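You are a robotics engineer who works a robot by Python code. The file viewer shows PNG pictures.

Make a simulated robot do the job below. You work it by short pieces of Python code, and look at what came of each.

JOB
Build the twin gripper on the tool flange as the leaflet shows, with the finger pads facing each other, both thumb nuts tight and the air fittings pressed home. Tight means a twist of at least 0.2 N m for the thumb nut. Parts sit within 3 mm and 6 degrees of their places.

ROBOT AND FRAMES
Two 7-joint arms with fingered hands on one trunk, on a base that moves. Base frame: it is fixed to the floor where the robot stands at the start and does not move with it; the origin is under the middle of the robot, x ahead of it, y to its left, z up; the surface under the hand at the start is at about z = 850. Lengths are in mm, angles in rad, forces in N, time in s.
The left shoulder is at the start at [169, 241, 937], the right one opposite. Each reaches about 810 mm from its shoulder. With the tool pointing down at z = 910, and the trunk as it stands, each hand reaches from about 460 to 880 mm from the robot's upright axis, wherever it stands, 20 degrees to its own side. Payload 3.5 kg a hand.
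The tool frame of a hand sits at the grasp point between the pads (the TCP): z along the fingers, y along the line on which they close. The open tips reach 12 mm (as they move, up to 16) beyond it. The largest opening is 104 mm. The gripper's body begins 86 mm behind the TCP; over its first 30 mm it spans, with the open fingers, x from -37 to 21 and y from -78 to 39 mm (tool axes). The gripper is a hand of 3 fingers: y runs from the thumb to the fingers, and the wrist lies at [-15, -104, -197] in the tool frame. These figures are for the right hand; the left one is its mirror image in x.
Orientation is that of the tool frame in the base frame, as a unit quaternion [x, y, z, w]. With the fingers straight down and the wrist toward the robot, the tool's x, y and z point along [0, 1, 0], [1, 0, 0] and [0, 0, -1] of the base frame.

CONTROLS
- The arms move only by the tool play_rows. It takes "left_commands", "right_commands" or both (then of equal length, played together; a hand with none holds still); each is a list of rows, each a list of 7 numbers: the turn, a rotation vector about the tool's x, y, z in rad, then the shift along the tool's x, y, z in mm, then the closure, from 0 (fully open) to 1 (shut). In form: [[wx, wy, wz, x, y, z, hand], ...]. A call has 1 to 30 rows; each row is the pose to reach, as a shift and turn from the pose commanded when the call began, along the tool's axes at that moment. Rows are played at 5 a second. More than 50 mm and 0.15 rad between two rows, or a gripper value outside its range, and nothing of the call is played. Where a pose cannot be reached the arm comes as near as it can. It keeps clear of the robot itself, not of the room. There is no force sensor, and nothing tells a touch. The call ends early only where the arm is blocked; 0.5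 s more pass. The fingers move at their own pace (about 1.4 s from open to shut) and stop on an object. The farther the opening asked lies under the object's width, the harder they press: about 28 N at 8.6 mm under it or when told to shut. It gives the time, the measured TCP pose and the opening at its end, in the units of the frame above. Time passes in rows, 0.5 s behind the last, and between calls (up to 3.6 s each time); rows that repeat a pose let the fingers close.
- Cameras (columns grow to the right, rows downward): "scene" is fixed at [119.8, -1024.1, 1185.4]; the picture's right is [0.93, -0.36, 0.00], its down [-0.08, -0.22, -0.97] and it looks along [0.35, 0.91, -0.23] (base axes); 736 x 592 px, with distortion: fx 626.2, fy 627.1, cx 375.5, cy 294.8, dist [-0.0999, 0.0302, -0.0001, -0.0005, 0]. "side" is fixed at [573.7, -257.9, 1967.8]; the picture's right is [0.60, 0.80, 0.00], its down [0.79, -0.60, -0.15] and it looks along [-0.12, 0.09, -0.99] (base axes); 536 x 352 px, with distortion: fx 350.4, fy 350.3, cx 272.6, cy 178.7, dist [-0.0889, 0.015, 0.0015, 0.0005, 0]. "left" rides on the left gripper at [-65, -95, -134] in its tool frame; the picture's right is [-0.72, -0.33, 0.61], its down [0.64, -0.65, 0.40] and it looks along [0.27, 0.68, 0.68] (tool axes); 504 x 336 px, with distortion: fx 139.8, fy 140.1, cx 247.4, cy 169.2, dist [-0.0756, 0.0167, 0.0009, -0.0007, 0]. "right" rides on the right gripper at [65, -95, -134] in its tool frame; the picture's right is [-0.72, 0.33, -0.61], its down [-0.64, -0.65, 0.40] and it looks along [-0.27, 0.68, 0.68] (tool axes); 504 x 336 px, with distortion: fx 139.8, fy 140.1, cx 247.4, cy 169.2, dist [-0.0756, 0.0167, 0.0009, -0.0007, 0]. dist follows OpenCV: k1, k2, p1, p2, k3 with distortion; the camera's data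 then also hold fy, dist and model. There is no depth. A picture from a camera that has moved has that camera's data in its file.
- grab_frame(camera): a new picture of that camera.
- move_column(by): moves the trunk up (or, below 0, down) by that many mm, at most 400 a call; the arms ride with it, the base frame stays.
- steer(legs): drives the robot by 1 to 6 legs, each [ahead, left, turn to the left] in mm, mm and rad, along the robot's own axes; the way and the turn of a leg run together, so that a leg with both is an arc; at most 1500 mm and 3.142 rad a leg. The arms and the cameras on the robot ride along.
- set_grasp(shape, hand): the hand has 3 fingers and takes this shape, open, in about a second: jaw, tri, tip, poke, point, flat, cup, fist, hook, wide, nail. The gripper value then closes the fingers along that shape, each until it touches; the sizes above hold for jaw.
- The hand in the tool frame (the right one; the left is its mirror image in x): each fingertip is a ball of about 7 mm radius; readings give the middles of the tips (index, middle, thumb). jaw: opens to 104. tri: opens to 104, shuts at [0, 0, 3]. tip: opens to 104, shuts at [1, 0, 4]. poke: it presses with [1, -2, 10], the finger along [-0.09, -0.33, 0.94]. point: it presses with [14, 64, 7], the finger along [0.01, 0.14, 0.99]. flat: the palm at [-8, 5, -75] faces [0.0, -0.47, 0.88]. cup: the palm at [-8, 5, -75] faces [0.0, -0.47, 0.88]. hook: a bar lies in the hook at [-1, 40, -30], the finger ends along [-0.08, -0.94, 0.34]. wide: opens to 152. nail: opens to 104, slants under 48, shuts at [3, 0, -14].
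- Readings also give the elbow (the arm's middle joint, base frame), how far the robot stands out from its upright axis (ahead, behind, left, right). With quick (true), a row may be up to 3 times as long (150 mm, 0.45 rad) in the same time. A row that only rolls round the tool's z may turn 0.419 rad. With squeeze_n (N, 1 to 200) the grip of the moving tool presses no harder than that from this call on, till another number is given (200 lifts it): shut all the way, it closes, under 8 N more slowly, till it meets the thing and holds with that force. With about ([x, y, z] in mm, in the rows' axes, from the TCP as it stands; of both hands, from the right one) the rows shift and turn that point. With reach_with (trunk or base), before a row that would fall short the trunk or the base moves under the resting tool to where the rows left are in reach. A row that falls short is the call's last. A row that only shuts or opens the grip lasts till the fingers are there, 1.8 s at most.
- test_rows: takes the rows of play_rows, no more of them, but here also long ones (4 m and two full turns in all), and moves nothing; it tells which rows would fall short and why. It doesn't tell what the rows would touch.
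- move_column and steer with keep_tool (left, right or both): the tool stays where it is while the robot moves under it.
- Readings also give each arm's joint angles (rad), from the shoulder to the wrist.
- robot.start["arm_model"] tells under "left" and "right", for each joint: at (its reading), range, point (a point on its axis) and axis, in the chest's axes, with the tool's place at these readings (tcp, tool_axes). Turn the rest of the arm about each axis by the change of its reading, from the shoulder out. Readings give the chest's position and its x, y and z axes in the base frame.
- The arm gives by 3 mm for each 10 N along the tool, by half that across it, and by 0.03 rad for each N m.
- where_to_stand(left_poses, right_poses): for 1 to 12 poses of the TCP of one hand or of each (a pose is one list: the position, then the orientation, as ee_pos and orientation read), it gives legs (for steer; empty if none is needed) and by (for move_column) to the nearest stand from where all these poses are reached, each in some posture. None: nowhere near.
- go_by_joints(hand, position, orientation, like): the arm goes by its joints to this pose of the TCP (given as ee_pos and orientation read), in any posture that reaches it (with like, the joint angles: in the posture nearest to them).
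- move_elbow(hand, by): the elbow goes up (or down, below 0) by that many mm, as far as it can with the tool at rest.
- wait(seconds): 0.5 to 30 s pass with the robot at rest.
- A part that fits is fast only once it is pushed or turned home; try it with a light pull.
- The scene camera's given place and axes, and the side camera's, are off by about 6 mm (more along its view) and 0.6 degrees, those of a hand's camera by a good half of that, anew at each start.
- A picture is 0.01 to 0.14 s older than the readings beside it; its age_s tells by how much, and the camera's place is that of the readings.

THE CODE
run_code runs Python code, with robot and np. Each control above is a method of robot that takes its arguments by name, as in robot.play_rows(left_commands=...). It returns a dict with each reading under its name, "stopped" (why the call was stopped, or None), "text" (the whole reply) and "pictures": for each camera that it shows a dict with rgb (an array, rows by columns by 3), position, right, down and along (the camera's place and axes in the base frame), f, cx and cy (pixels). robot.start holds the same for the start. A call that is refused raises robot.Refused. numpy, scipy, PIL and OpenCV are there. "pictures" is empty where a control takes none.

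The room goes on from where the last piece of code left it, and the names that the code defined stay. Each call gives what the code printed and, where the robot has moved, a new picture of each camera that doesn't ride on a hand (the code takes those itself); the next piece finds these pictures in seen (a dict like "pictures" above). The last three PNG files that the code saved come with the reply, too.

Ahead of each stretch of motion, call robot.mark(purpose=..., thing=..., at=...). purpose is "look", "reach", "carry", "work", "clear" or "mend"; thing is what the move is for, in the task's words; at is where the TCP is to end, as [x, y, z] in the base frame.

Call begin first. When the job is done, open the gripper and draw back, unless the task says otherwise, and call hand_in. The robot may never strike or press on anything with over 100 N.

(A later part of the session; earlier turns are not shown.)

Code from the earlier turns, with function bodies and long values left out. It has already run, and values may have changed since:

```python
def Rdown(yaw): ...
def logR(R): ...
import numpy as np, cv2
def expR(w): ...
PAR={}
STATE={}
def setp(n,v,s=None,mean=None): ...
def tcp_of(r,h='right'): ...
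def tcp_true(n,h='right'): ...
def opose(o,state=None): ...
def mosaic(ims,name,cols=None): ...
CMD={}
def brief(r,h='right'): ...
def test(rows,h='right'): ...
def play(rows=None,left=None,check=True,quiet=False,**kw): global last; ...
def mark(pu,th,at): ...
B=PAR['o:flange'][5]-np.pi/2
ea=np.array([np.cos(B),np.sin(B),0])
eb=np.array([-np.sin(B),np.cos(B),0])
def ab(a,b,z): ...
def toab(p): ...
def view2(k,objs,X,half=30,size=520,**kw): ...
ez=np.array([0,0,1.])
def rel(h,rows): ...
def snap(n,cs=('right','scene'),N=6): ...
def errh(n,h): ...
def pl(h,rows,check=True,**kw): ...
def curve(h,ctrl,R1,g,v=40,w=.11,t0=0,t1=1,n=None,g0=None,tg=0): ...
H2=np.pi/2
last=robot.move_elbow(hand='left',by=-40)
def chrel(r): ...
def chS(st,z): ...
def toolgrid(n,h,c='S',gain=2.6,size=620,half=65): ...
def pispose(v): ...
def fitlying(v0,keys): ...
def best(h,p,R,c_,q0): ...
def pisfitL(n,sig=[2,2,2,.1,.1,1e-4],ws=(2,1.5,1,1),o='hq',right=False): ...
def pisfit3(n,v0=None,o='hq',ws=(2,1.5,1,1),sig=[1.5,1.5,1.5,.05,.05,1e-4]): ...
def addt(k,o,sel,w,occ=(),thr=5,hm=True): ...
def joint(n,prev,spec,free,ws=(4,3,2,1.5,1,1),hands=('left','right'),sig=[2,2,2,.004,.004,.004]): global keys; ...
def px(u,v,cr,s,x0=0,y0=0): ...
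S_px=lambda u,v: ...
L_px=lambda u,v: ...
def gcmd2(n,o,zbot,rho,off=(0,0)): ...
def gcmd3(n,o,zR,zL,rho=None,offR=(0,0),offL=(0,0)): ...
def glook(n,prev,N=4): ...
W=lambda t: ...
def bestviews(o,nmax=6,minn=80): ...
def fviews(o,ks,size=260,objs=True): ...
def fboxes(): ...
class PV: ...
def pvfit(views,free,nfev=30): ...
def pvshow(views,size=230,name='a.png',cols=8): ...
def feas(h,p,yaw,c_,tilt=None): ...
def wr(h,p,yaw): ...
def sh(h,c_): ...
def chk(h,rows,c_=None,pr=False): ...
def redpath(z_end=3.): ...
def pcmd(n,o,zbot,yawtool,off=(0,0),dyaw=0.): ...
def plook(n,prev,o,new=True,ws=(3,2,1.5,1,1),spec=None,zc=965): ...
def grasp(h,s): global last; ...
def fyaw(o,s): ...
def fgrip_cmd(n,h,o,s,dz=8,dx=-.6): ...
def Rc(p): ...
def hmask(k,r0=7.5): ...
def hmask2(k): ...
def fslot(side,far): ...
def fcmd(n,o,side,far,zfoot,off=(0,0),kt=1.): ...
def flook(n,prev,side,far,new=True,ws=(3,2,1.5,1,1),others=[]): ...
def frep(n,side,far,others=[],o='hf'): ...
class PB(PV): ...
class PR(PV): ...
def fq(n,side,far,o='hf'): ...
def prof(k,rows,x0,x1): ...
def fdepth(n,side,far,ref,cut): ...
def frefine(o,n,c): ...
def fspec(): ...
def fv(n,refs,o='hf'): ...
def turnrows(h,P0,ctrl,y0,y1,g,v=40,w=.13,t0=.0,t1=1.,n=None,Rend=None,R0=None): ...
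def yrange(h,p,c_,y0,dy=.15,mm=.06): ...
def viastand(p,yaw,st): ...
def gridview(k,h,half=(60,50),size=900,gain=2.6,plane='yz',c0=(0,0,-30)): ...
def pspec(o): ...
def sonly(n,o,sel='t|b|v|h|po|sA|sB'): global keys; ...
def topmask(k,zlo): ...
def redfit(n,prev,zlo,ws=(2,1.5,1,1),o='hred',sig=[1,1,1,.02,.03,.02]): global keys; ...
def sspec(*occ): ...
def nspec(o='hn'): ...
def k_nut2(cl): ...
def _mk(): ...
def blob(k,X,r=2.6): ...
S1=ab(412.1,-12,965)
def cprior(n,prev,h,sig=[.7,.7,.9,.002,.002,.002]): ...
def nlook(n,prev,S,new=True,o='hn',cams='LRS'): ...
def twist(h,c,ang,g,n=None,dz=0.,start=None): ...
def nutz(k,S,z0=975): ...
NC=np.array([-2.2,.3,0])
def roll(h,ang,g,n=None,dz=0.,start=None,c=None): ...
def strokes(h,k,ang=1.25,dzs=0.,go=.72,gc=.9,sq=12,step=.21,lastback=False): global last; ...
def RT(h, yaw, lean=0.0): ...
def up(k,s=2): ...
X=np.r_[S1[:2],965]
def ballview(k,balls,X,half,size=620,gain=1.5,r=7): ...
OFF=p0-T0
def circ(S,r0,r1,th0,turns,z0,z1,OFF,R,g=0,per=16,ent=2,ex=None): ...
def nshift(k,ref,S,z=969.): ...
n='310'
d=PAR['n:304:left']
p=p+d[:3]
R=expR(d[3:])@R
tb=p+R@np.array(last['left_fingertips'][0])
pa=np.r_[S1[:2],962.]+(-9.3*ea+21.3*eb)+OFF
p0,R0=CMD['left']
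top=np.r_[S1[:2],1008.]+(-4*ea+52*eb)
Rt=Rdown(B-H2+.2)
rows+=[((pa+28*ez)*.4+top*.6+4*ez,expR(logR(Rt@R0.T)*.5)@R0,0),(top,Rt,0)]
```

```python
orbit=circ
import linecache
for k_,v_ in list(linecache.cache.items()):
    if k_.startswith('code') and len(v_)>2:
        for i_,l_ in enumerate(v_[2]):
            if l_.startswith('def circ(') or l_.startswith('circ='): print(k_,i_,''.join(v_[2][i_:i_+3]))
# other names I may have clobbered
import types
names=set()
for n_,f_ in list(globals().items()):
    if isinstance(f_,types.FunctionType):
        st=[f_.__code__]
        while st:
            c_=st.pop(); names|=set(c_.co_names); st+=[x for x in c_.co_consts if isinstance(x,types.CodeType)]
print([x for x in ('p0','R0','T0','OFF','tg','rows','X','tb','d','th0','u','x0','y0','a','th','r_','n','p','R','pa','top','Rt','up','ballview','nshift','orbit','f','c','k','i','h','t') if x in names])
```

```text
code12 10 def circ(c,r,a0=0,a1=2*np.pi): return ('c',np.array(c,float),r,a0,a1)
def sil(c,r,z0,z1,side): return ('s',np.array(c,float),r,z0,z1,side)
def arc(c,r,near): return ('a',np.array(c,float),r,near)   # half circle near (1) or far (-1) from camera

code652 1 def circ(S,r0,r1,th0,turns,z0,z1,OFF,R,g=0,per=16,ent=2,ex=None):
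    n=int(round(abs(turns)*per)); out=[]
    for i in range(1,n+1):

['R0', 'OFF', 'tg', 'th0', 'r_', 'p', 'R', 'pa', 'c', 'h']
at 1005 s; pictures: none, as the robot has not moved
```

```python
def circ(c,r,a0=0,a1=2*np.pi): return ('c',np.array(c,float),r,a0,a1)
import dis
def gl(code):
    s=set(i.argval for i in dis.get_instructions(code) if i.opname in('LOAD_GLOBAL','LOAD_NAME'))
    for x in code.co_consts:
        if isinstance(x,types.CodeType): s|=gl(x)
    return s
GU={}
for n_,f_ in list(globals().items()):
    if isinstance(f_,types.FunctionType) and f_.__globals__ is globals():
        for x in gl(f_.__code__): GU.setdefault(x,[]).append(n_)
print({x:GU[x] for x in ['R0','OFF','tg','th0','r_','p','R','pa','c','h','up','top','X','tb'] if x in GU})
print(sorted(x for x in GU if len(x)<=4))
joint('311',None,nspec('nl'),[],ws=(2,1.5,1))
mosaic([view2(n+c,[],X,half=hh,size=480,lines=False,gain=g) for n in ('309','311') for c,hh,g in (('L',30,2.2),('R',22,1.2),('S',20,1.9))],'a.png',3)
```

```text
{'R0': ['scr'], 'OFF': ['wcmd', 'gcmd', 'gp', 'lgripR', 'toW', 'upd'], 'tg': ['carry_rows'], 'th0': ['scr'], 'p': ['pR_'], 'R': ['pR_'], 'pa': ['W'], 'c': ['endp']}
['AP', 'APEX', 'ARM', 'B', 'BORE', 'C0', 'CHZ', 'CL0', 'CMD', 'COV', 'CR0', 'C_', 'E0', 'FC', 'FD', 'FLIP', 'GRIP', 'GS_', 'GX', 'H', 'H2', 'HE', 'HR', 'INH', 'K', 'KIND', 'KW', 'LEG', 'LOG', 'MASK', 'NC', 'NS', 'NST', 'OBJ', 'OFF', 'P0', 'PAR', 'PC', 'PIC', 'PL', 'PP', 'PR', 'PRI', 'PT', 'R', 'R0', 'RK_A', 'ROFF', 'RT', 'Ra', 'Rax', 'Rb', 'Rc', 'Rc1', 'Rc_', 'Rhor', 'Rot', 'Rz', 'SB', 'SH', 'ST', 'S_', 'TH', 'TILT', 'VC', 'VN', 'WL', 'WN', 'WR', 'W_', 'YW', 'Z', 'ZT', 'Z_', 'Zs', 'ab', 'abs', 'addt', 'any', 'arc', 'asR', 'b', 'bez', 'blob', 'bool', 'boxc', 'bs', 'c', 'cam', 'cams', 'ch', 'chF', 'circ', 'cor',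 'cv2', 'cylc', 'dbox', 'deps', 'dest', 'dict', 'dis', 'dlow', 'eR', 'ea', 'eb', 'el', 'err', 'errh', 'expR', 'ez', 'fit', 'fk', 'fq', 'frep', 'fyaw', 'gR', 'gcmd', 'gl', 'gn', 'grab', 'gx', 'gy', 'hd0', 'ik', 'ikb', 'iks', 'int', 'keys', 'last', 'len', 'line', 'list', 'logR', 'map', 'mask', 'max', 'min', 'np', 'onz', 'p', 'pa', 'pb', 'pc', 'pisv', 'piv_', 'pl', 'plan', 'play', 'proj', 'pts', 'px', 'qnow', 'r', 'raw', 'ray', 're', 'rect', 'reg', 'rel', 'rend', 'rng_', 'rodr', 's', 'sab', 'seg', 'segd', 'set', 'setp', 'show', 'sil', 'snap', 'st', 'str', 'sum', 'sv', 'test', 'tg', 'th0', 'toR', 'toW', 'toab', 'tres', 'uW', 'ul', 'ur', 'uvof', 'vfit', 'view', 'wcmd', 'wfit', 'yawR', 'zip']
left n [-0.527 -0.073  3.499  0.006  0.     0.001] true-cmd [ 1.6 -2.5  3. ]
right n [-1.331 -1.813  3.217 -0.019  0.003 -0.006] true-cmd [-2.3 -1.   2.4]
at 1005 s; pictures: a.png
```

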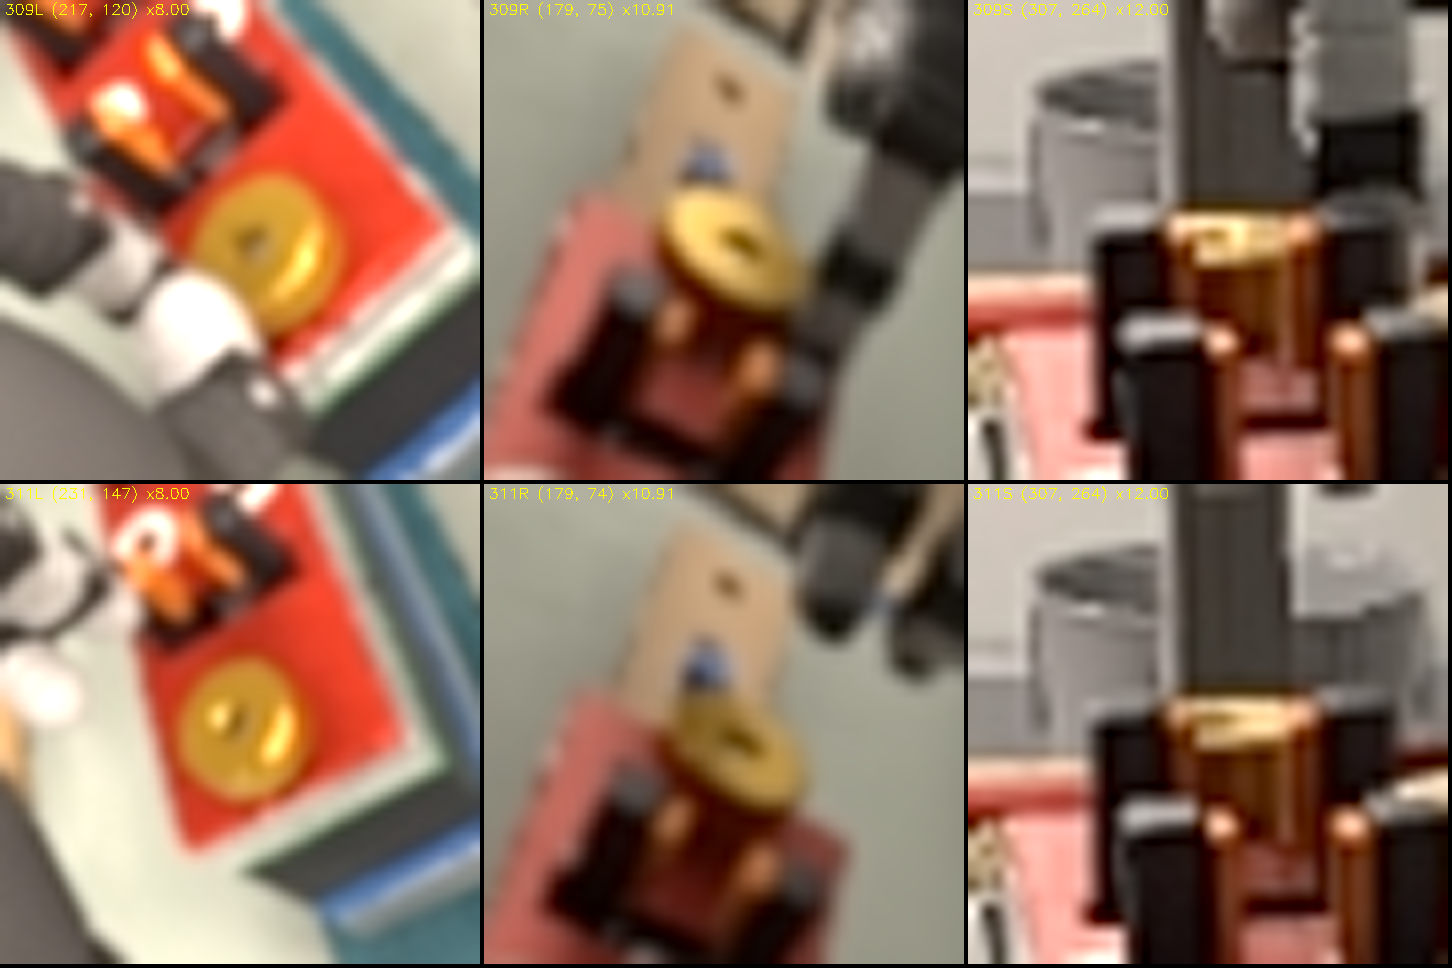

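```python
for n in ('298','299','300','301'):
    cp,cR=STATE[n]['cmds']['left']; print(n,(toab(cp)-toab(S1)).round(1),round(np.arctan2(cR[1,1],cR[0,1])-B,3),errh(n,'left').round(1),STATE[n]['grip'],STATE[n]['r']['left_fingertips'])
cp,cR=STATE['301']['cmds']['left']
GS1=roll('left',-1.25,.72,n=1,start=(cp,cR))[-1]
print((toab(GS1[0])-toab(S1)).round(1),np.arctan2(GS1[1][1,1],GS1[1][0,1])-B)
print(NC)
```

```text
298 [-0.9  3.1  7.9] -0.55 [ 3.2 -2.   1. ] {'left': 0.9, 'right': 0.5} [[-9.5, 17.8, 3.0], [9.1, 14.2, 3.6], [0.9, -18.1, 3.2]]
299 [-2.7  3.4  7.6] 0.7 [ 1.9 -2.5 -0.5] {'left': 0.72, 'right': 0.5} [[-9.2, 21.1, 3.4], [9.4, 22.1, 3.5], [-0.3, -23.4, 2.4]]
300 [-0.1  2.5  4.9] -0.55 [ 2.8 -1.5  0.9] {'left': 0.9, 'right': 0.5} [[-10.8, 16.0, 4.3], [8.6, 14.4, 2.4], [0.0, -17.6, 2.6]]
301 [-0.1  2.5  4.9] -0.55 [ 2.8 -1.1  0.4] {'left': 0.9, 'right': 0.5} [[-9.5, 16.9, 3.9], [8.6, 14.4, 2.4], [0.5, -17.9, 2.7]]
[-2.6  2.   4.8] 0.6998127193933548
[-2.2  0.3  0. ]
at 1005 s; pictures: none, as the robot has not moved
```

```python
pg=GS1[0].copy(); pg[2]=965.6; Rg=GS1[1]
p0,R0_=CMD['left']; y0_=np.arctan2(R0_[1,1],R0_[0,1])
hov=pg+18*ez
rows=turnrows('left',p0,[np.r_[pg[:2],1012.],np.r_[pg[:2],1008.],hov],y0_,B+.70,.72,w=.14,t0=0,t1=.88,R0=R0_,Rend=Rg)
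for r in rows[-6:]: print((toab(r[0])-toab(S1)).round(1),round(np.arctan2(r[1][1,1],r[1][0,1])-B,2))
chk('left',rows); print(test(rows,'left'))
```

```text
[-2.7  3.9 36.7] 0.36
[-2.6  2.7 32.8] 0.5
[-2.6  2.2 28.8] 0.64
[-2.6  2.  24.7] 0.7
[-2.6  2.  20.6] 0.7
[-2.6  2.  18.6] 0.7
left 18 steps [4.07 0.14] err 2.7 marg 0.00 shelf 98 q [ 2.2   0.19 -1.9   2.3   1.43 -1.62  2.61] elbow [ 352.  190. 1302.]
True
at 1005 s; pictures: scene, side
```

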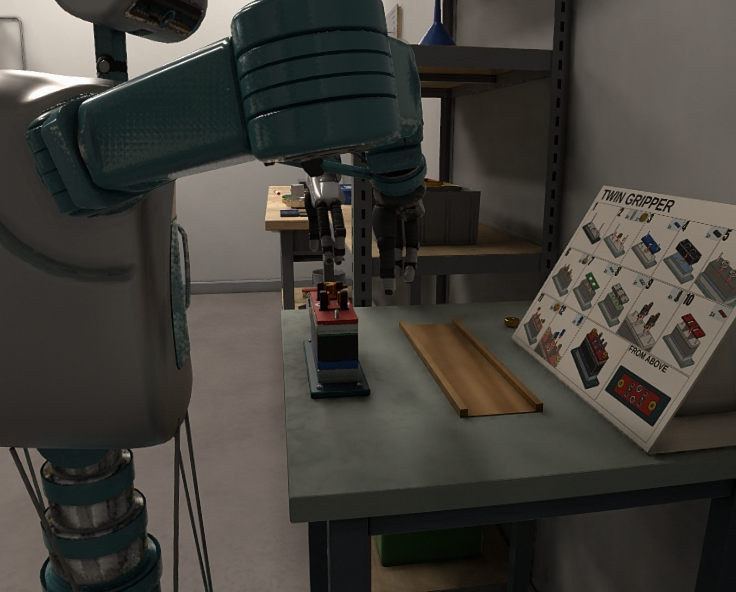

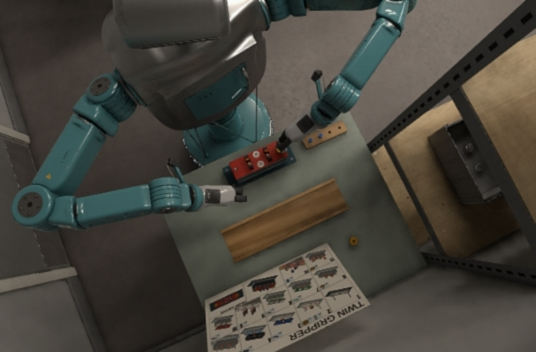

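```python
GS1=roll('left',-1.15,.72,n=1,start=(cp,cR))[-1]
pg=GS1[0].copy(); pg[2]=965.6; Rg=GS1[1]; hov=pg+15*ez
rows=turnrows('left',p0,[np.r_[pg[:2],1012.],np.r_[pg[:2],1010.],hov],y0_,B+.60,.72,w=.145,t0=0,t1=.86,R0=R0_,Rend=Rg)
mark('reach','thumb nut',pg); pl('left',rows)
snap('312',('scene','right','left'),N=8)
for h in ('left','right'): cprior('312','311',h)
joint('312',None,nspec('nl'),[],ws=(2,1.5,1))
tp,tR=tcp_true('312','left'); print('centre',(toab(tp+tR@NC)-toab(S1)).round(1),'tilt',tR[:2,2].round(3))
mosaic([view2('312'+c,['red'],X,half=hh,size=600,pts=False,gain=g) for c,hh,g in (('L',34,2.),('R',26,1.2),('S',28,1.9))],'a.png',3)
```

```text
t=1008.7 stop=None pos=[399.8 -98.1 978.5] yaw=0.389 tilt=[ 0.002 -0.008] gap=30.9 tips=[[-7.8, 21.0, 2.6], [8.0, 21.5, 2.6], [0.2, -21.3, 3.5]]
  q=[2.265, 0.159, -1.976, 2.311, 1.393, -1.515, 2.548] elbow=[376.8, 106.4, 1318.6] chest=[78.6, -142.5, 1176.6] base=[22.2, -138.2, -0.054]
  read-cmd=[ 1.6 -1.3 -2.1] rot=[0.021 0.003 0.003]
  TEXT: left joints allow a turn about the tool's z of: [1.571, -1.571]
left n [-0.714 -1.327  3.811  0.004  0.007  0.002] true-cmd [ 0.7 -2.3  1.5]
right n [-1.281 -2.133  3.49  -0.02   0.006 -0.007] true-cmd [-2.3 -1.2  2.6]
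centre [ 0.2 -1.5 17.1] tilt [-0.005 -0.003]
at 1009 s; pictures: scene, side, a.png
```

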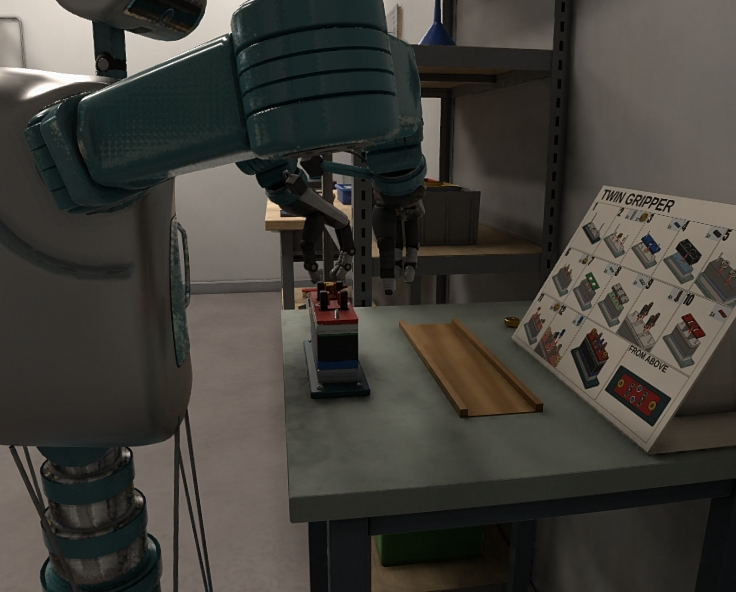

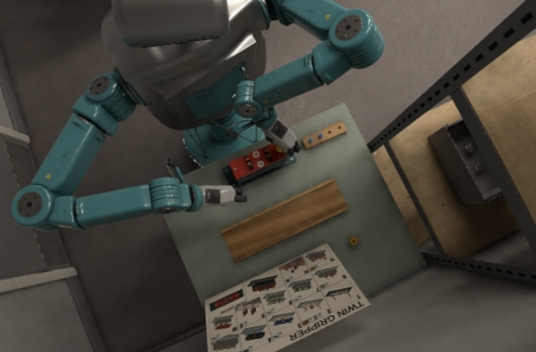

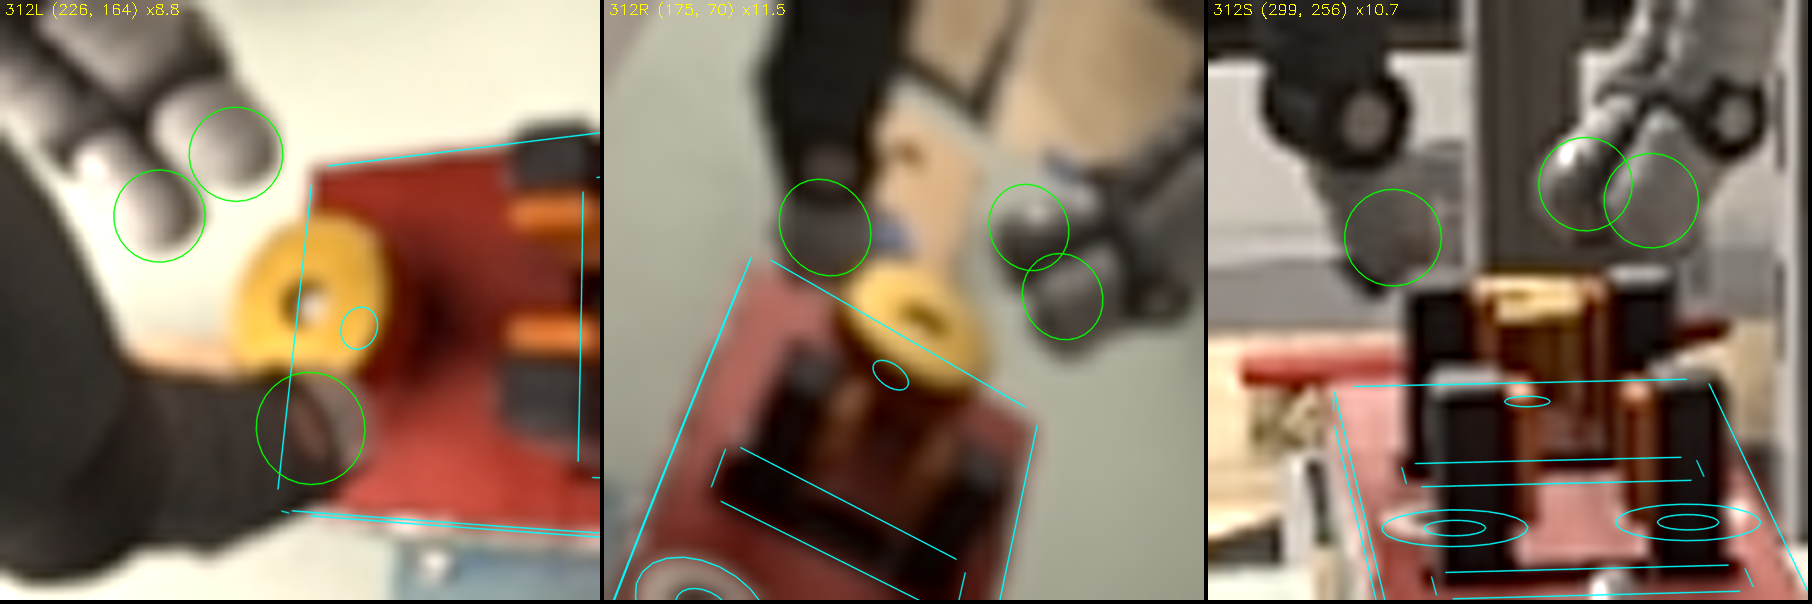

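```python
pg=CMD['left'][0]-16.5*ez+1.1*eb; 
rows=[(pg+9*ez,Rg,.72),(pg+2.5*ez,Rg,.72),(pg,Rg,.72),(pg,Rg,1.)]
mark('reach','thumb nut',pg); pl('left',rows,squeeze_n=200)
tips0=np.array(last['left_fingertips']); snap('313',('scene','left'),N=6)
rows=roll('left',.5,1.,n=5); mark('work','thumb nut',rows[-1][0]); pl('left',rows)
print((np.array(last['left_fingertips'])-tips0).round(1))
snap('314',('scene','left'),N=6)
mosaic([view2(n+c,[],X,half=hh,size=480,lines=False,gain=g) for c,hh,g in (('L',30,2.),('S',24,1.9)) for n in ('313','314')],'a.png',4)
```

```text
t=1010.7 stop=None pos=[399.7 -96.5 963.4] yaw=0.387 tilt=[-0.    -0.007] gap=21.5 tips=[[-8.0, 16.7, 3.6], [8.6, 13.9, 3.0], [-0.6, -18.4, 1.7]]
  q=[2.199, 0.161, -1.981, 2.314, 1.335, -1.55, 2.569] elbow=[389.9, 104.5, 1301.0] chest=[79.7, -141.9, 1174.9] base=[22.1, -138.2, -0.054]
  read-cmd=[ 1.3 -0.8 -0.7] rot=[0.023 0.005 0.002]
  TEXT: left joints allow a turn about the tool's z of: [1.571, -0.698]
t=1012.2 stop=None pos=[401.8 -95.9 962.5] yaw=-0.102 tilt=[-0.    -0.009] gap=18.1 tips=[[-8.0, 18.1, 4.4], [9.1, 11.3, 2.2], [-1.7, -16.9, 1.7]]
  q=[2.227, 0.339, -2.056, 2.459, 1.04, -1.326, 2.182] elbow=[376.7, 158.1, 1299.7] chest=[79.7, -141.6, 1175.4] base=[22.2, -138.2, -0.054]
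  read-cmd=[ 2.3 -0.5 -1.6] rot=[0.021 0.005 0.013]
  TEXT: left joints allow a turn about the tool's z of: [1.047, -2.094]
[[ 0.   1.4  0.8]
 [ 0.5 -2.6 -0.8]
 [-1.1  1.5  0. ]]
at 1012 s; pictures: scene, side, a.png
```

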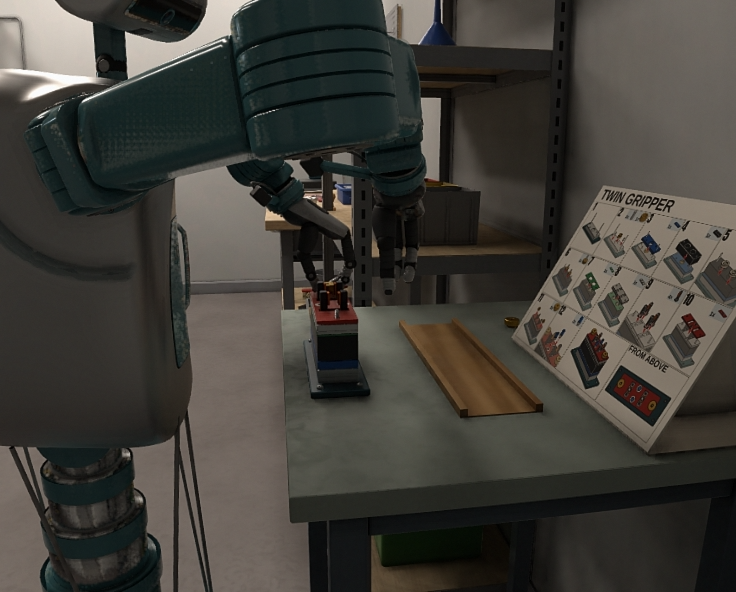

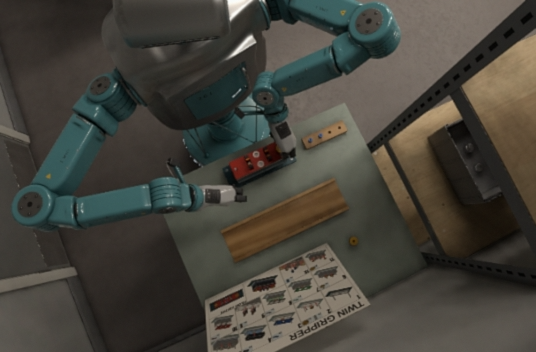

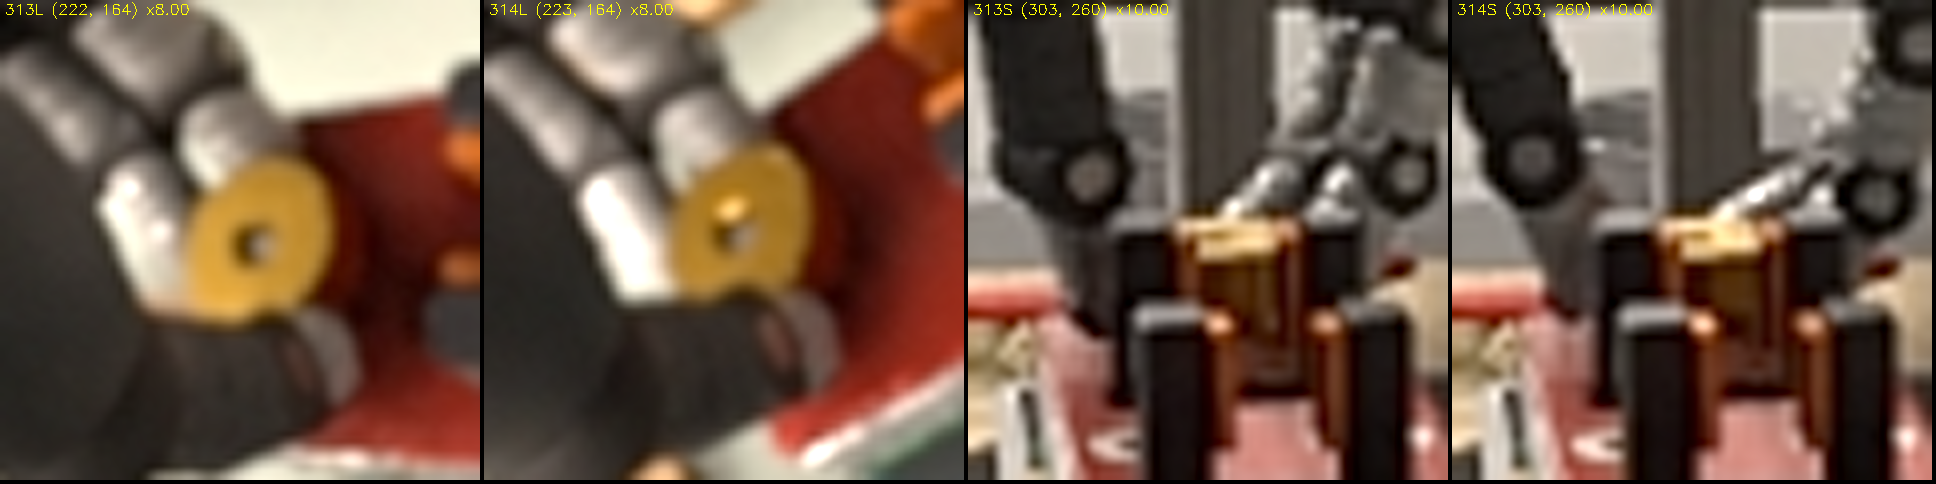

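```python
rows=roll('left',.45,1.,n=5); mark('work','thumb nut',rows[-1][0]); pl('left',rows)
print((np.array(last['left_fingertips'])-tips0).round(1))
snap('315',('scene','left'),N=6)
print([nutz(k,S1,968) for k in ('311S','312S','313S','314S','315S')])
mosaic([view2(n+c,[],X,half=hh,size=480,lines=False,gain=g) for c,hh,g in (('L',30,2.),('S',24,1.9)) for n in ('314','315')],'a.png',4)
```

```text
t=1013.6 stop=None pos=[407.7 -94.9 963.6] yaw=-0.556 tilt=[ 0.016 -0.012] gap=13.0 tips=[[-8.4, 13.2, 3.3], [9.4, 7.7, 0.7], [8.3, 3.0, -4.4]]
  q=[2.253, 0.527, -2.147, 2.478, 0.862, -0.998, 1.721] elbow=[361.7, 213.2, 1293.9] chest=[81.0, -142.3, 1175.2] base=[22.4, -138.1, -0.054]
  read-cmd=[ 7.3  0.7 -0.5] rot=[ 0.018 -0.011  0.009]
  TEXT: left joints allow a turn about the tool's z of: [0.698, -2.618]
[[-0.4 -3.5 -0.3]
 [ 0.8 -6.2 -2.3]
 [ 8.9 21.4 -6.1]]
[966.88, 967.05, 967.13, 967.2, 966.29]
at 1014 s; pictures: scene, side, a.png
```

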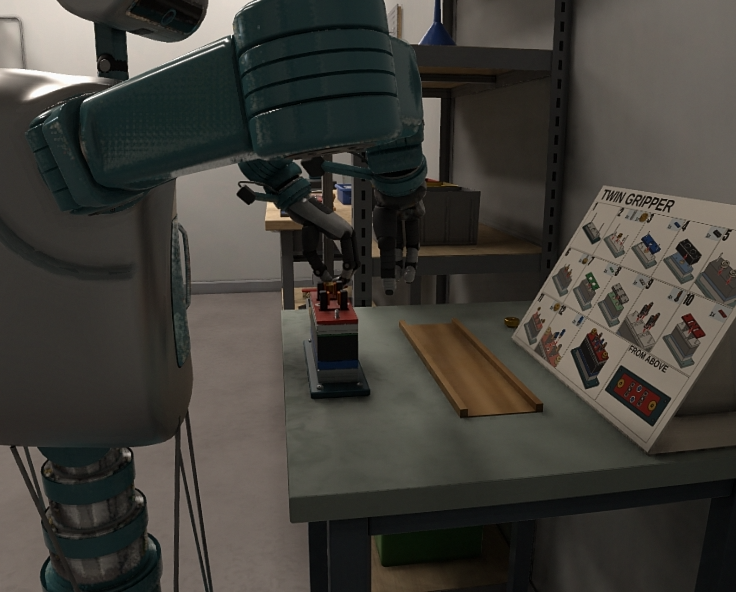

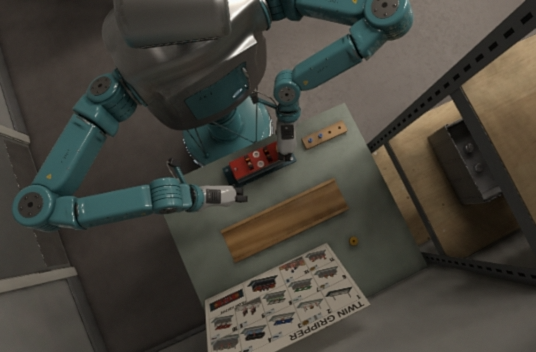

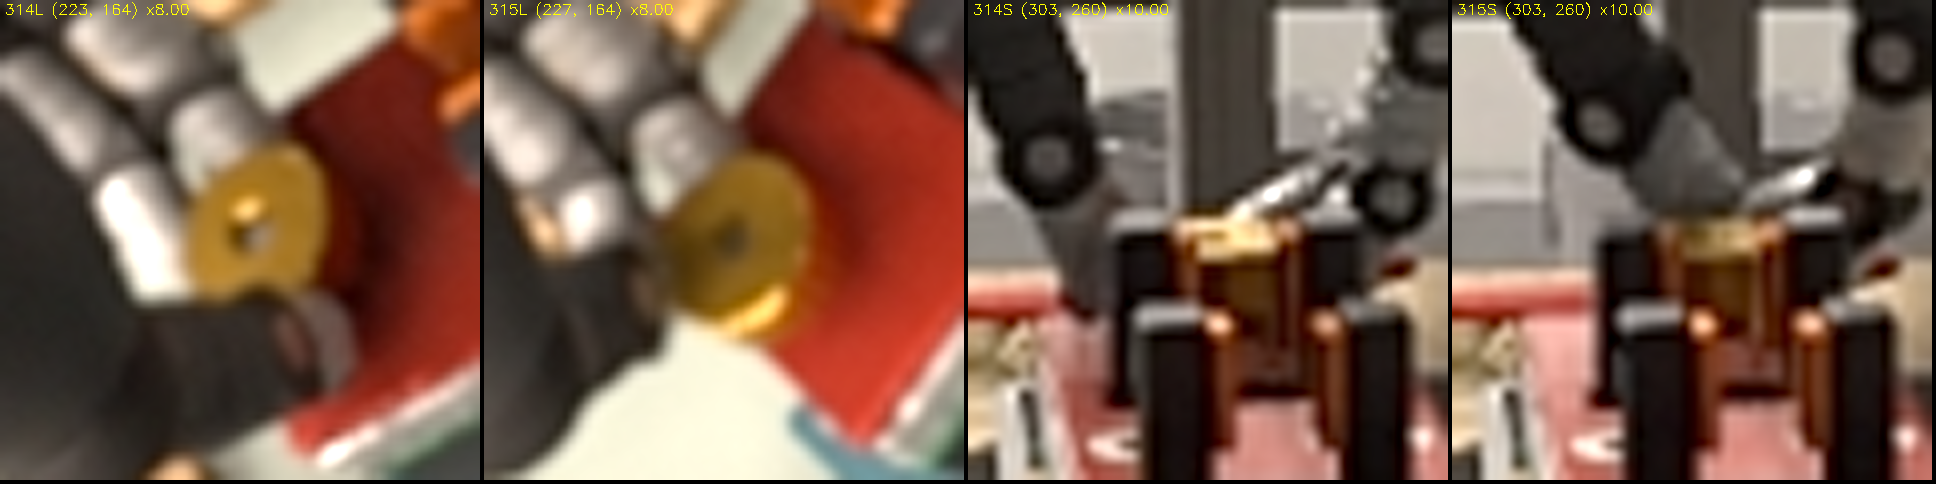

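```python
p1,R1=CMD['left']
NC2=np.array([0.,.3,0])
back=roll('left',-.7,.66,n=5,dz=-1.4)
pe,Re=back[-1][:2]; sh=Re@(NC-NC2)
rows=[(p1,R1,.66)]+[(r[0]+sh*(i+1)/5,r[1],.66) for i,r in enumerate(back)]
mark('reach','thumb nut',rows[-1][0]); pl('left',rows)
snap('316',('scene','left','right'),N=8)
for h in ('left','right'): cprior('316','312',h)
joint('316',None,nspec('nl'),[],ws=(2,1.5,1))
tp,tR=tcp_true('316','left'); print('centre',(toab(tp+tR@NC2)-toab(S1)).round(1),'tilt',tR[:2,2].round(3), 'nut in tool',(tR.T@(np.r_[S1[:2],966.3]-tp)).round(1),nutz('316S',S1,968))
mosaic([view2('316'+c,['red'],X,half=hh,size=600,pts=False,gain=g) for c,hh,g in (('L',34,2.),('R',26,1.2),('S',28,1.9))],'a.png',3)
```

```text
t=1016.5 stop=None pos=[400.4 -99.8 961. ] yaw=0.144 tilt=[ 0.003 -0.005] gap=36.0 tips=[[-9.1, 25.0, 4.0], [8.4, 26.1, 4.2], [0.2, -25.8, 3.5]]
  q=[2.175, 0.234, -2.007, 2.386, 1.161, -1.478, 2.389] elbow=[386.7, 127.6, 1298.6] chest=[78.7, -142.6, 1179.1] base=[22.2, -138.2, -0.054]
  read-cmd=[ 1.2 -2.1 -1.8] rot=[0.024 0.002 0.009]
  TEXT: left joints allow a turn about the tool's z of: [1.396, -1.745]
left n [ 0.128 -0.291  1.21   0.007  0.007  0.006] true-cmd [ 1.1 -1.5  0. ]
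right n [-1.679 -1.8    4.352 -0.021  0.006 -0.008] true-cmd [-2.6 -1.2  2.9]
centre [ 0.4  0.3 -2.2] tilt [-0.003  0.001] nut in tool [-0.2 -0.2 -3.5] 967.11
at 1017 s; pictures: scene, side, a.png
```

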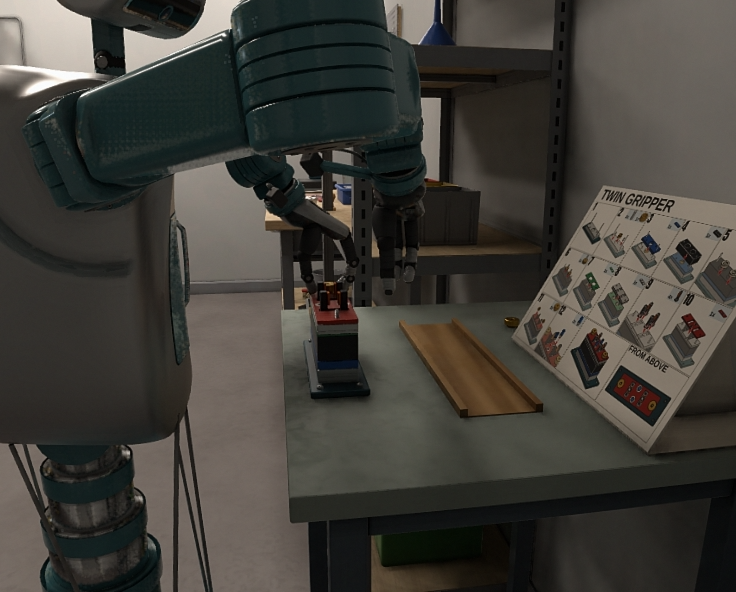

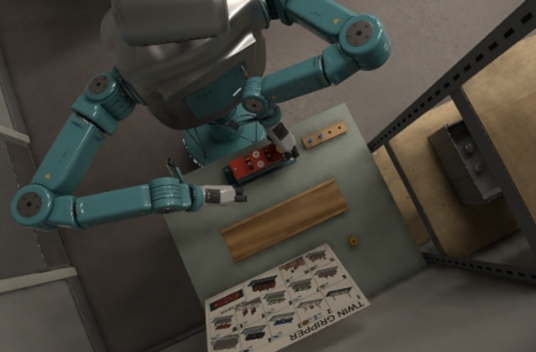

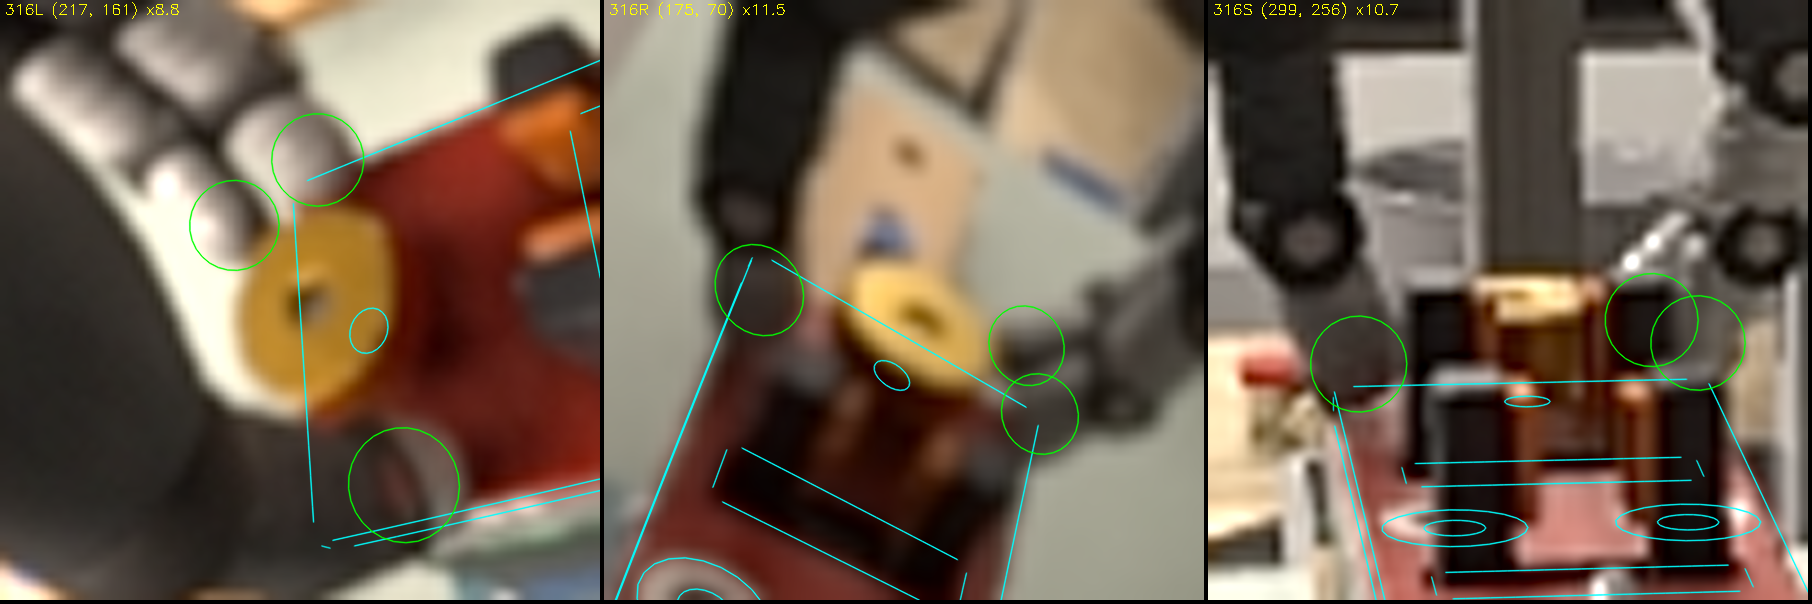

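```python
p1,R1=CMD['left']; p1=p1+.9*ez
mark('work','thumb nut',p1)
pl('left',[(p1,R1,1.)]); tips0=np.array(last['left_fingertips']); snap('317',('left',),N=6)
for i in range(2):
    pl('left',roll('left',.25,1.,n=3,c=NC2)); print((np.array(last['left_fingertips'])-tips0).round(1).tolist()); snap('317%d'%i,('left','scene'),N=6)
mosaic([view2(n+'L',[],X,half=24,size=600,lines=False,gain=1.8) for n in ('317','3170','3171')],'a.png',3)
```

```text
t=1018.2 stop=None pos=[402.2 -98.9 962.1] yaw=0.143 tilt=[ 0.005 -0.01 ] gap=18.0 tips=[[-8.2, 15.1, 3.4], [9.9, 13.4, 4.0], [0.0, -17.7, 1.7]]
  q=[2.176, 0.236, -2.005, 2.386, 1.161, -1.477, 2.386] elbow=[387.3, 128.1, 1298.1] chest=[79.0, -142.8, 1179.1] base=[22.2, -138.2, -0.054]
  read-cmd=[ 3.  -1.2 -1.6] rot=[ 0.02  -0.     0.007]
  TEXT: left joints allow a turn about the tool's z of: [1.396, -1.92]
t=1019.3 stop=None pos=[402.1 -98.3 963.3] yaw=-0.108 tilt=[ 0.004 -0.007] gap=16.3 tips=[[-8.7, 15.3, 5.0], [10.3, 11.9, 2.5], [-4.6, -18.4, 2.1]]
  q=[2.208, 0.332, -2.049, 2.45, 1.031, -1.339, 2.176] elbow=[380.8, 157.2, 1299.1] chest=[79.7, -142.2, 1178.1] base=[22.2, -138.2, -0.054]
  read-cmd=[ 2.9 -0.7 -0.4] rot=[0.022 0.001 0.007]
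  TEXT: left joints allow a turn about the tool's z of: [1.047, -2.094]
[[-0.5, 0.2, 1.6], [0.4, -1.5, -1.5], [-4.6, -0.7, 0.4]]
t=1020.5 stop=None pos=[401.8 -97.6 962.9] yaw=-0.348 tilt=[ 0.004 -0.009] gap=15.9 tips=[[-8.7, 15.3, 5.0], [7.6, 12.6, 2.9], [-5.6, -17.8, 2.1]]
  q=[2.231, 0.431, -2.101, 2.478, 0.922, -1.168, 1.948] elbow=[372.4, 188.5, 1301.7] chest=[79.3, -142.5, 1177.3] base=[22.2, -138.2, -0.054]
  read-cmd=[ 2.6 -0.1 -0.8] rot=[0.02  0.001 0.016]
  TEXT: left joints allow a turn about the tool's z of: [0.873, -2.269]
[[-0.5, 0.2, 1.6], [-2.3, -0.8, -1.1], [-5.6, -0.1, 0.4]]
at 1020 s; pictures: scene, side, a.png
```

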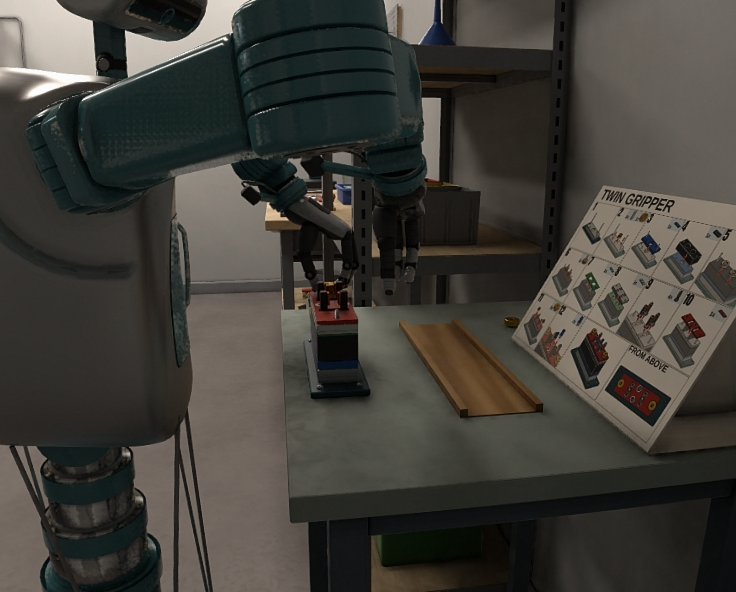

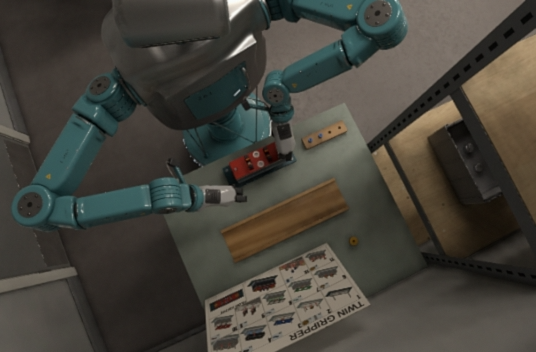

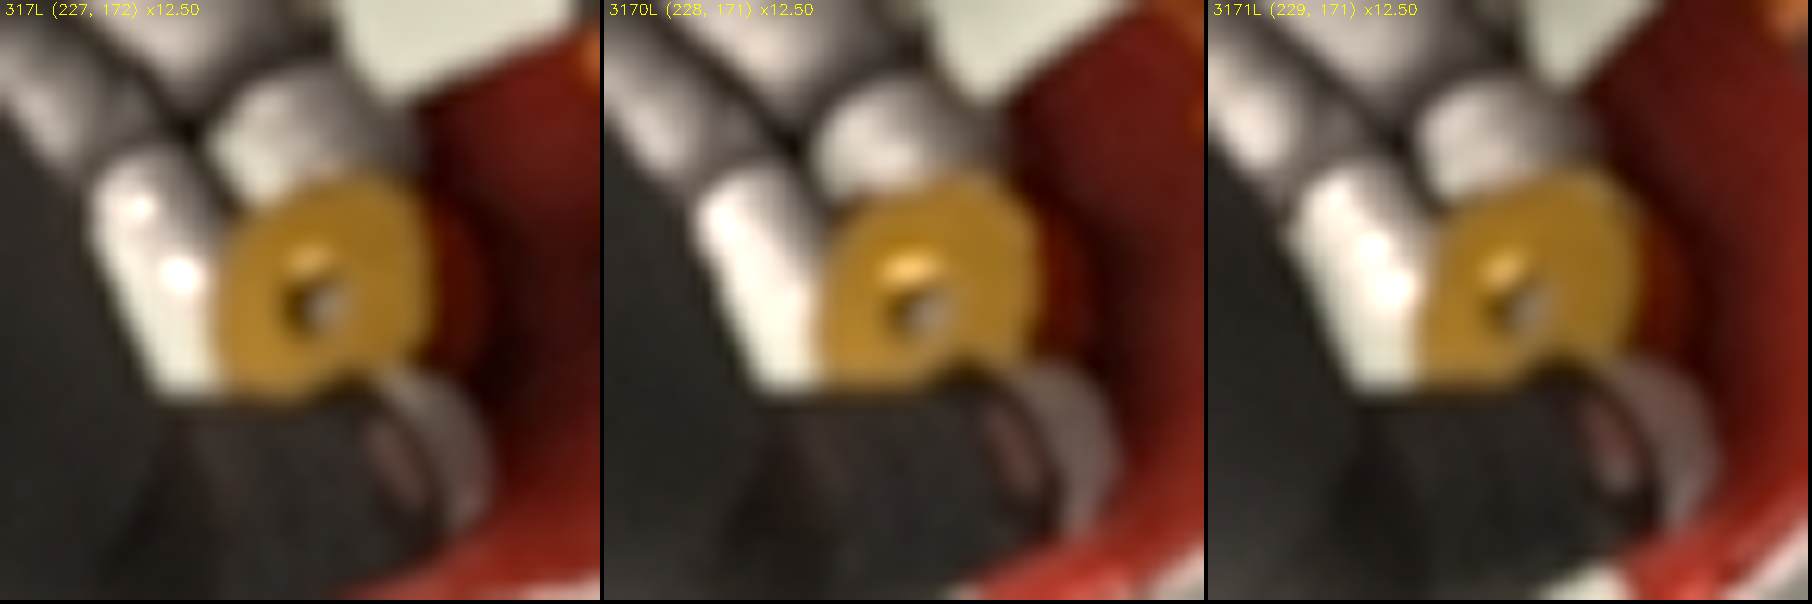

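```python
NR=opose('nutR')[0]; print(toab(NR))
for yaw in (0,.2,.4):
    p=np.r_[NR[:2],866.]; R=Rdown(B+yaw)
    t=robot.test_rows(left_commands=rel('left',[(CMD['left'][0]+60*ez,CMD['left'][1],.6),(p+100*ez,R,.6),(p,R,.6)]))['text']; print(yaw,t[:700])
```

```text
[758.9  80.1 867.2]
0 every row is in reach
left fingertips at the last pose, as now bent (base frame): [[772.0, -93.0, 859.0], [773.0, -75.0, 860.0], [741.0, -82.0, 861.0]]
0.2 every row is in reach
left fingertips at the last pose, as now bent (base frame): [[774.0, -90.0, 859.0], [772.0, -73.0, 860.0], [741.0, -85.0, 861.0]]
0.4 left hand would fall short: row 3 (row 3: the arm is stretched; short by 11.0 mm and 0.0 rad; the last pose is in reach with the trunk moved by -100.0 mm; with reach_with the robot looks for a place from which the rows are in reach)
left fingertips at the last pose, as now bent (base frame): [[776.0, -87.0, 859.0], [770.0, -70.0, 860.0], [743.0, -89.0, 861.0]]
at 1020 s; pictures: scene, side
```

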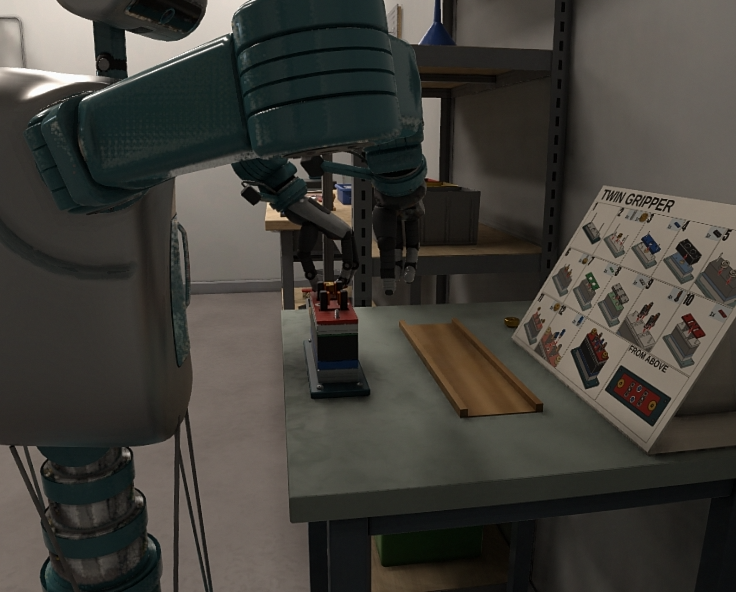

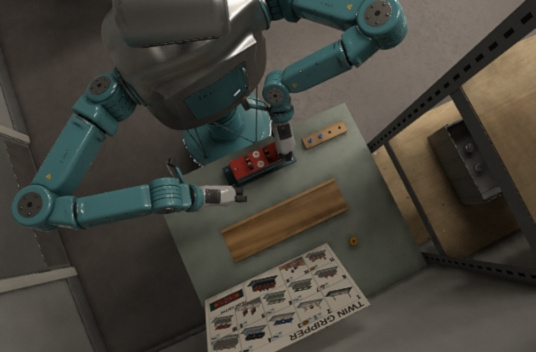

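```python
p1,R1=CMD['left']
Rn=expR([-.025,0,0])@Rdown(B+0.)
hov=np.r_[NR[:2],NR[2]+27]-np.array([1.5,-1.5,0])
pre=[(p1,R1,.6),(p1+14*ez,R1,.6)]
sv_=CMD['left']; CMD['left']=pre[-1][:2]
rows=pre+curve('left',[p1+70*ez,ab(560,25,1040),hov+110*ez,hov],Rn,.56,v=42,t0=.15,t1=.8); CMD['left']=sv_
for r in rows: print(toab(r[0]).round())
chk('left',rows)
mark('clear','thumb nut',p1+40*ez); play(None,left=rows[:4],quiet=True,squeeze_n=12)
mark('reach','thumb nut',hov); pl('left',rows[4:])
snap('318',('left','right','scene'),N=8)
```

```text
[411. -10. 964.]
[411. -10. 978.]
[418.  -9. 995.]
[ 451.   -0. 1013.]
[ 488.    9. 1020.]
[ 526.   19. 1020.]
[ 564.   29. 1018.]
[ 602.   39. 1012.]
[ 638.   48. 1003.]
[674.  58. 990.]
[708.  67. 972.]
[736.  75. 948.]
[755.  81. 914.]
[757.  81. 894.]
left 14 steps [39.14  0.02] err 0.0 marg 0.01 shelf 39 q [ 1.49  0.1  -1.29  0.63  1.   -0.91  0.43] elbow [ 381.  168. 1112.]
t=1026.0 stop=None pos=[757.5 -79.3 891.1] yaw=-0.213 tilt=[-0.003 -0.005] gap=45.3 tips=[[-8.3, 30.0, 3.3], [9.7, 31.0, 4.3], [-0.3, -30.5, 3.1]]
  q=[1.679, 0.07, -1.955, 0.59, 1.583, -0.724, 0.49] elbow=[414.6, 77.6, 1147.5] chest=[78.2, -142.0, 1176.2] base=[22.2, -138.2, -0.054]
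  read-cmd=[ 0.4  2.4 -3.1] rot=[0.02  0.003 0.002]
  TEXT: left joints allow a turn about the tool's z of: [0.175, -0.524]
at 1026 s; pictures: scene, side
```

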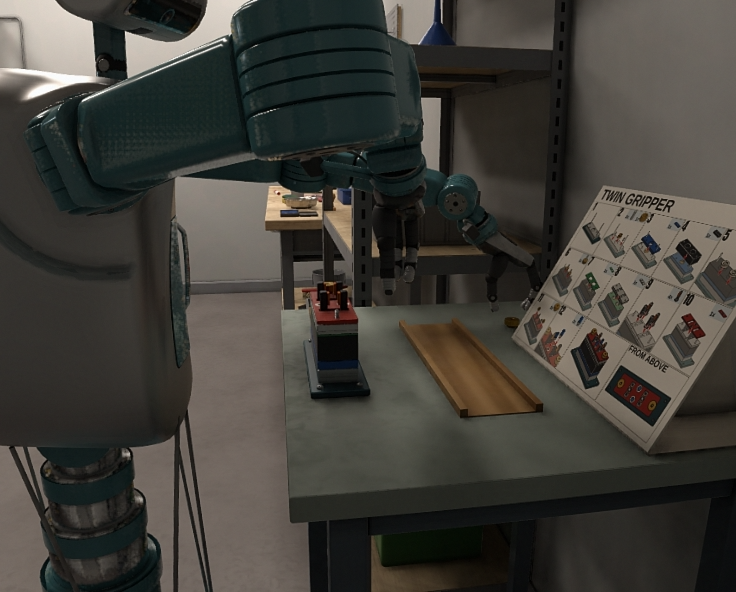

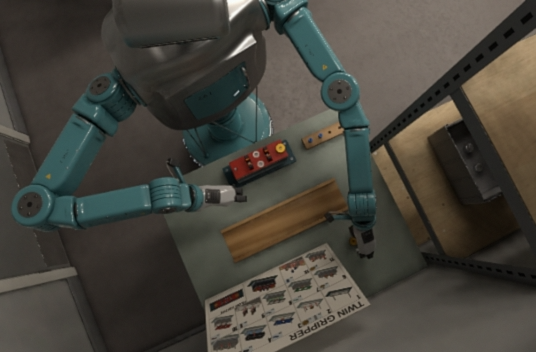

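```python
ks=sorted([k for k in linecache.cache if k.startswith('code') and k[4:].isdigit()],key=lambda k:int(k[4:]))
n='318'
setp('n:318:left',np.array([0,-1,2.5,.005,0.003,.002]),[3,3,1.2,.005,.005,.005]); cprior(n,'316','right')
joint(n,None,[('L','nutR','ot|in|ob|os')],[],hands=('left',),ws=(4,3,2,1.5,1))
tp,tR=tcp_true(n,'left'); print('nut in tool',(tR.T@(NR-tp)).round(1))
mosaic([view2(n+'L',['nutR'],NR+8*ez,half=36,size=620,pts=True,gain=1.5),view2(n+'S',['nutR'],NR+12*ez,half=28,size=620,pts=False,gain=2.6),view2(n+'S',[],NR+12*ez,half=28,size=620,lines=False,gain=2.6)],'a.png',3)
```

```text
left n [-0.577  0.123  1.744  0.004  0.004  0.002] true-cmd [-0.3  2.7 -2.2]
nut in tool [-3.7  2.8 24.8]
at 1026 s; pictures: a.png
```

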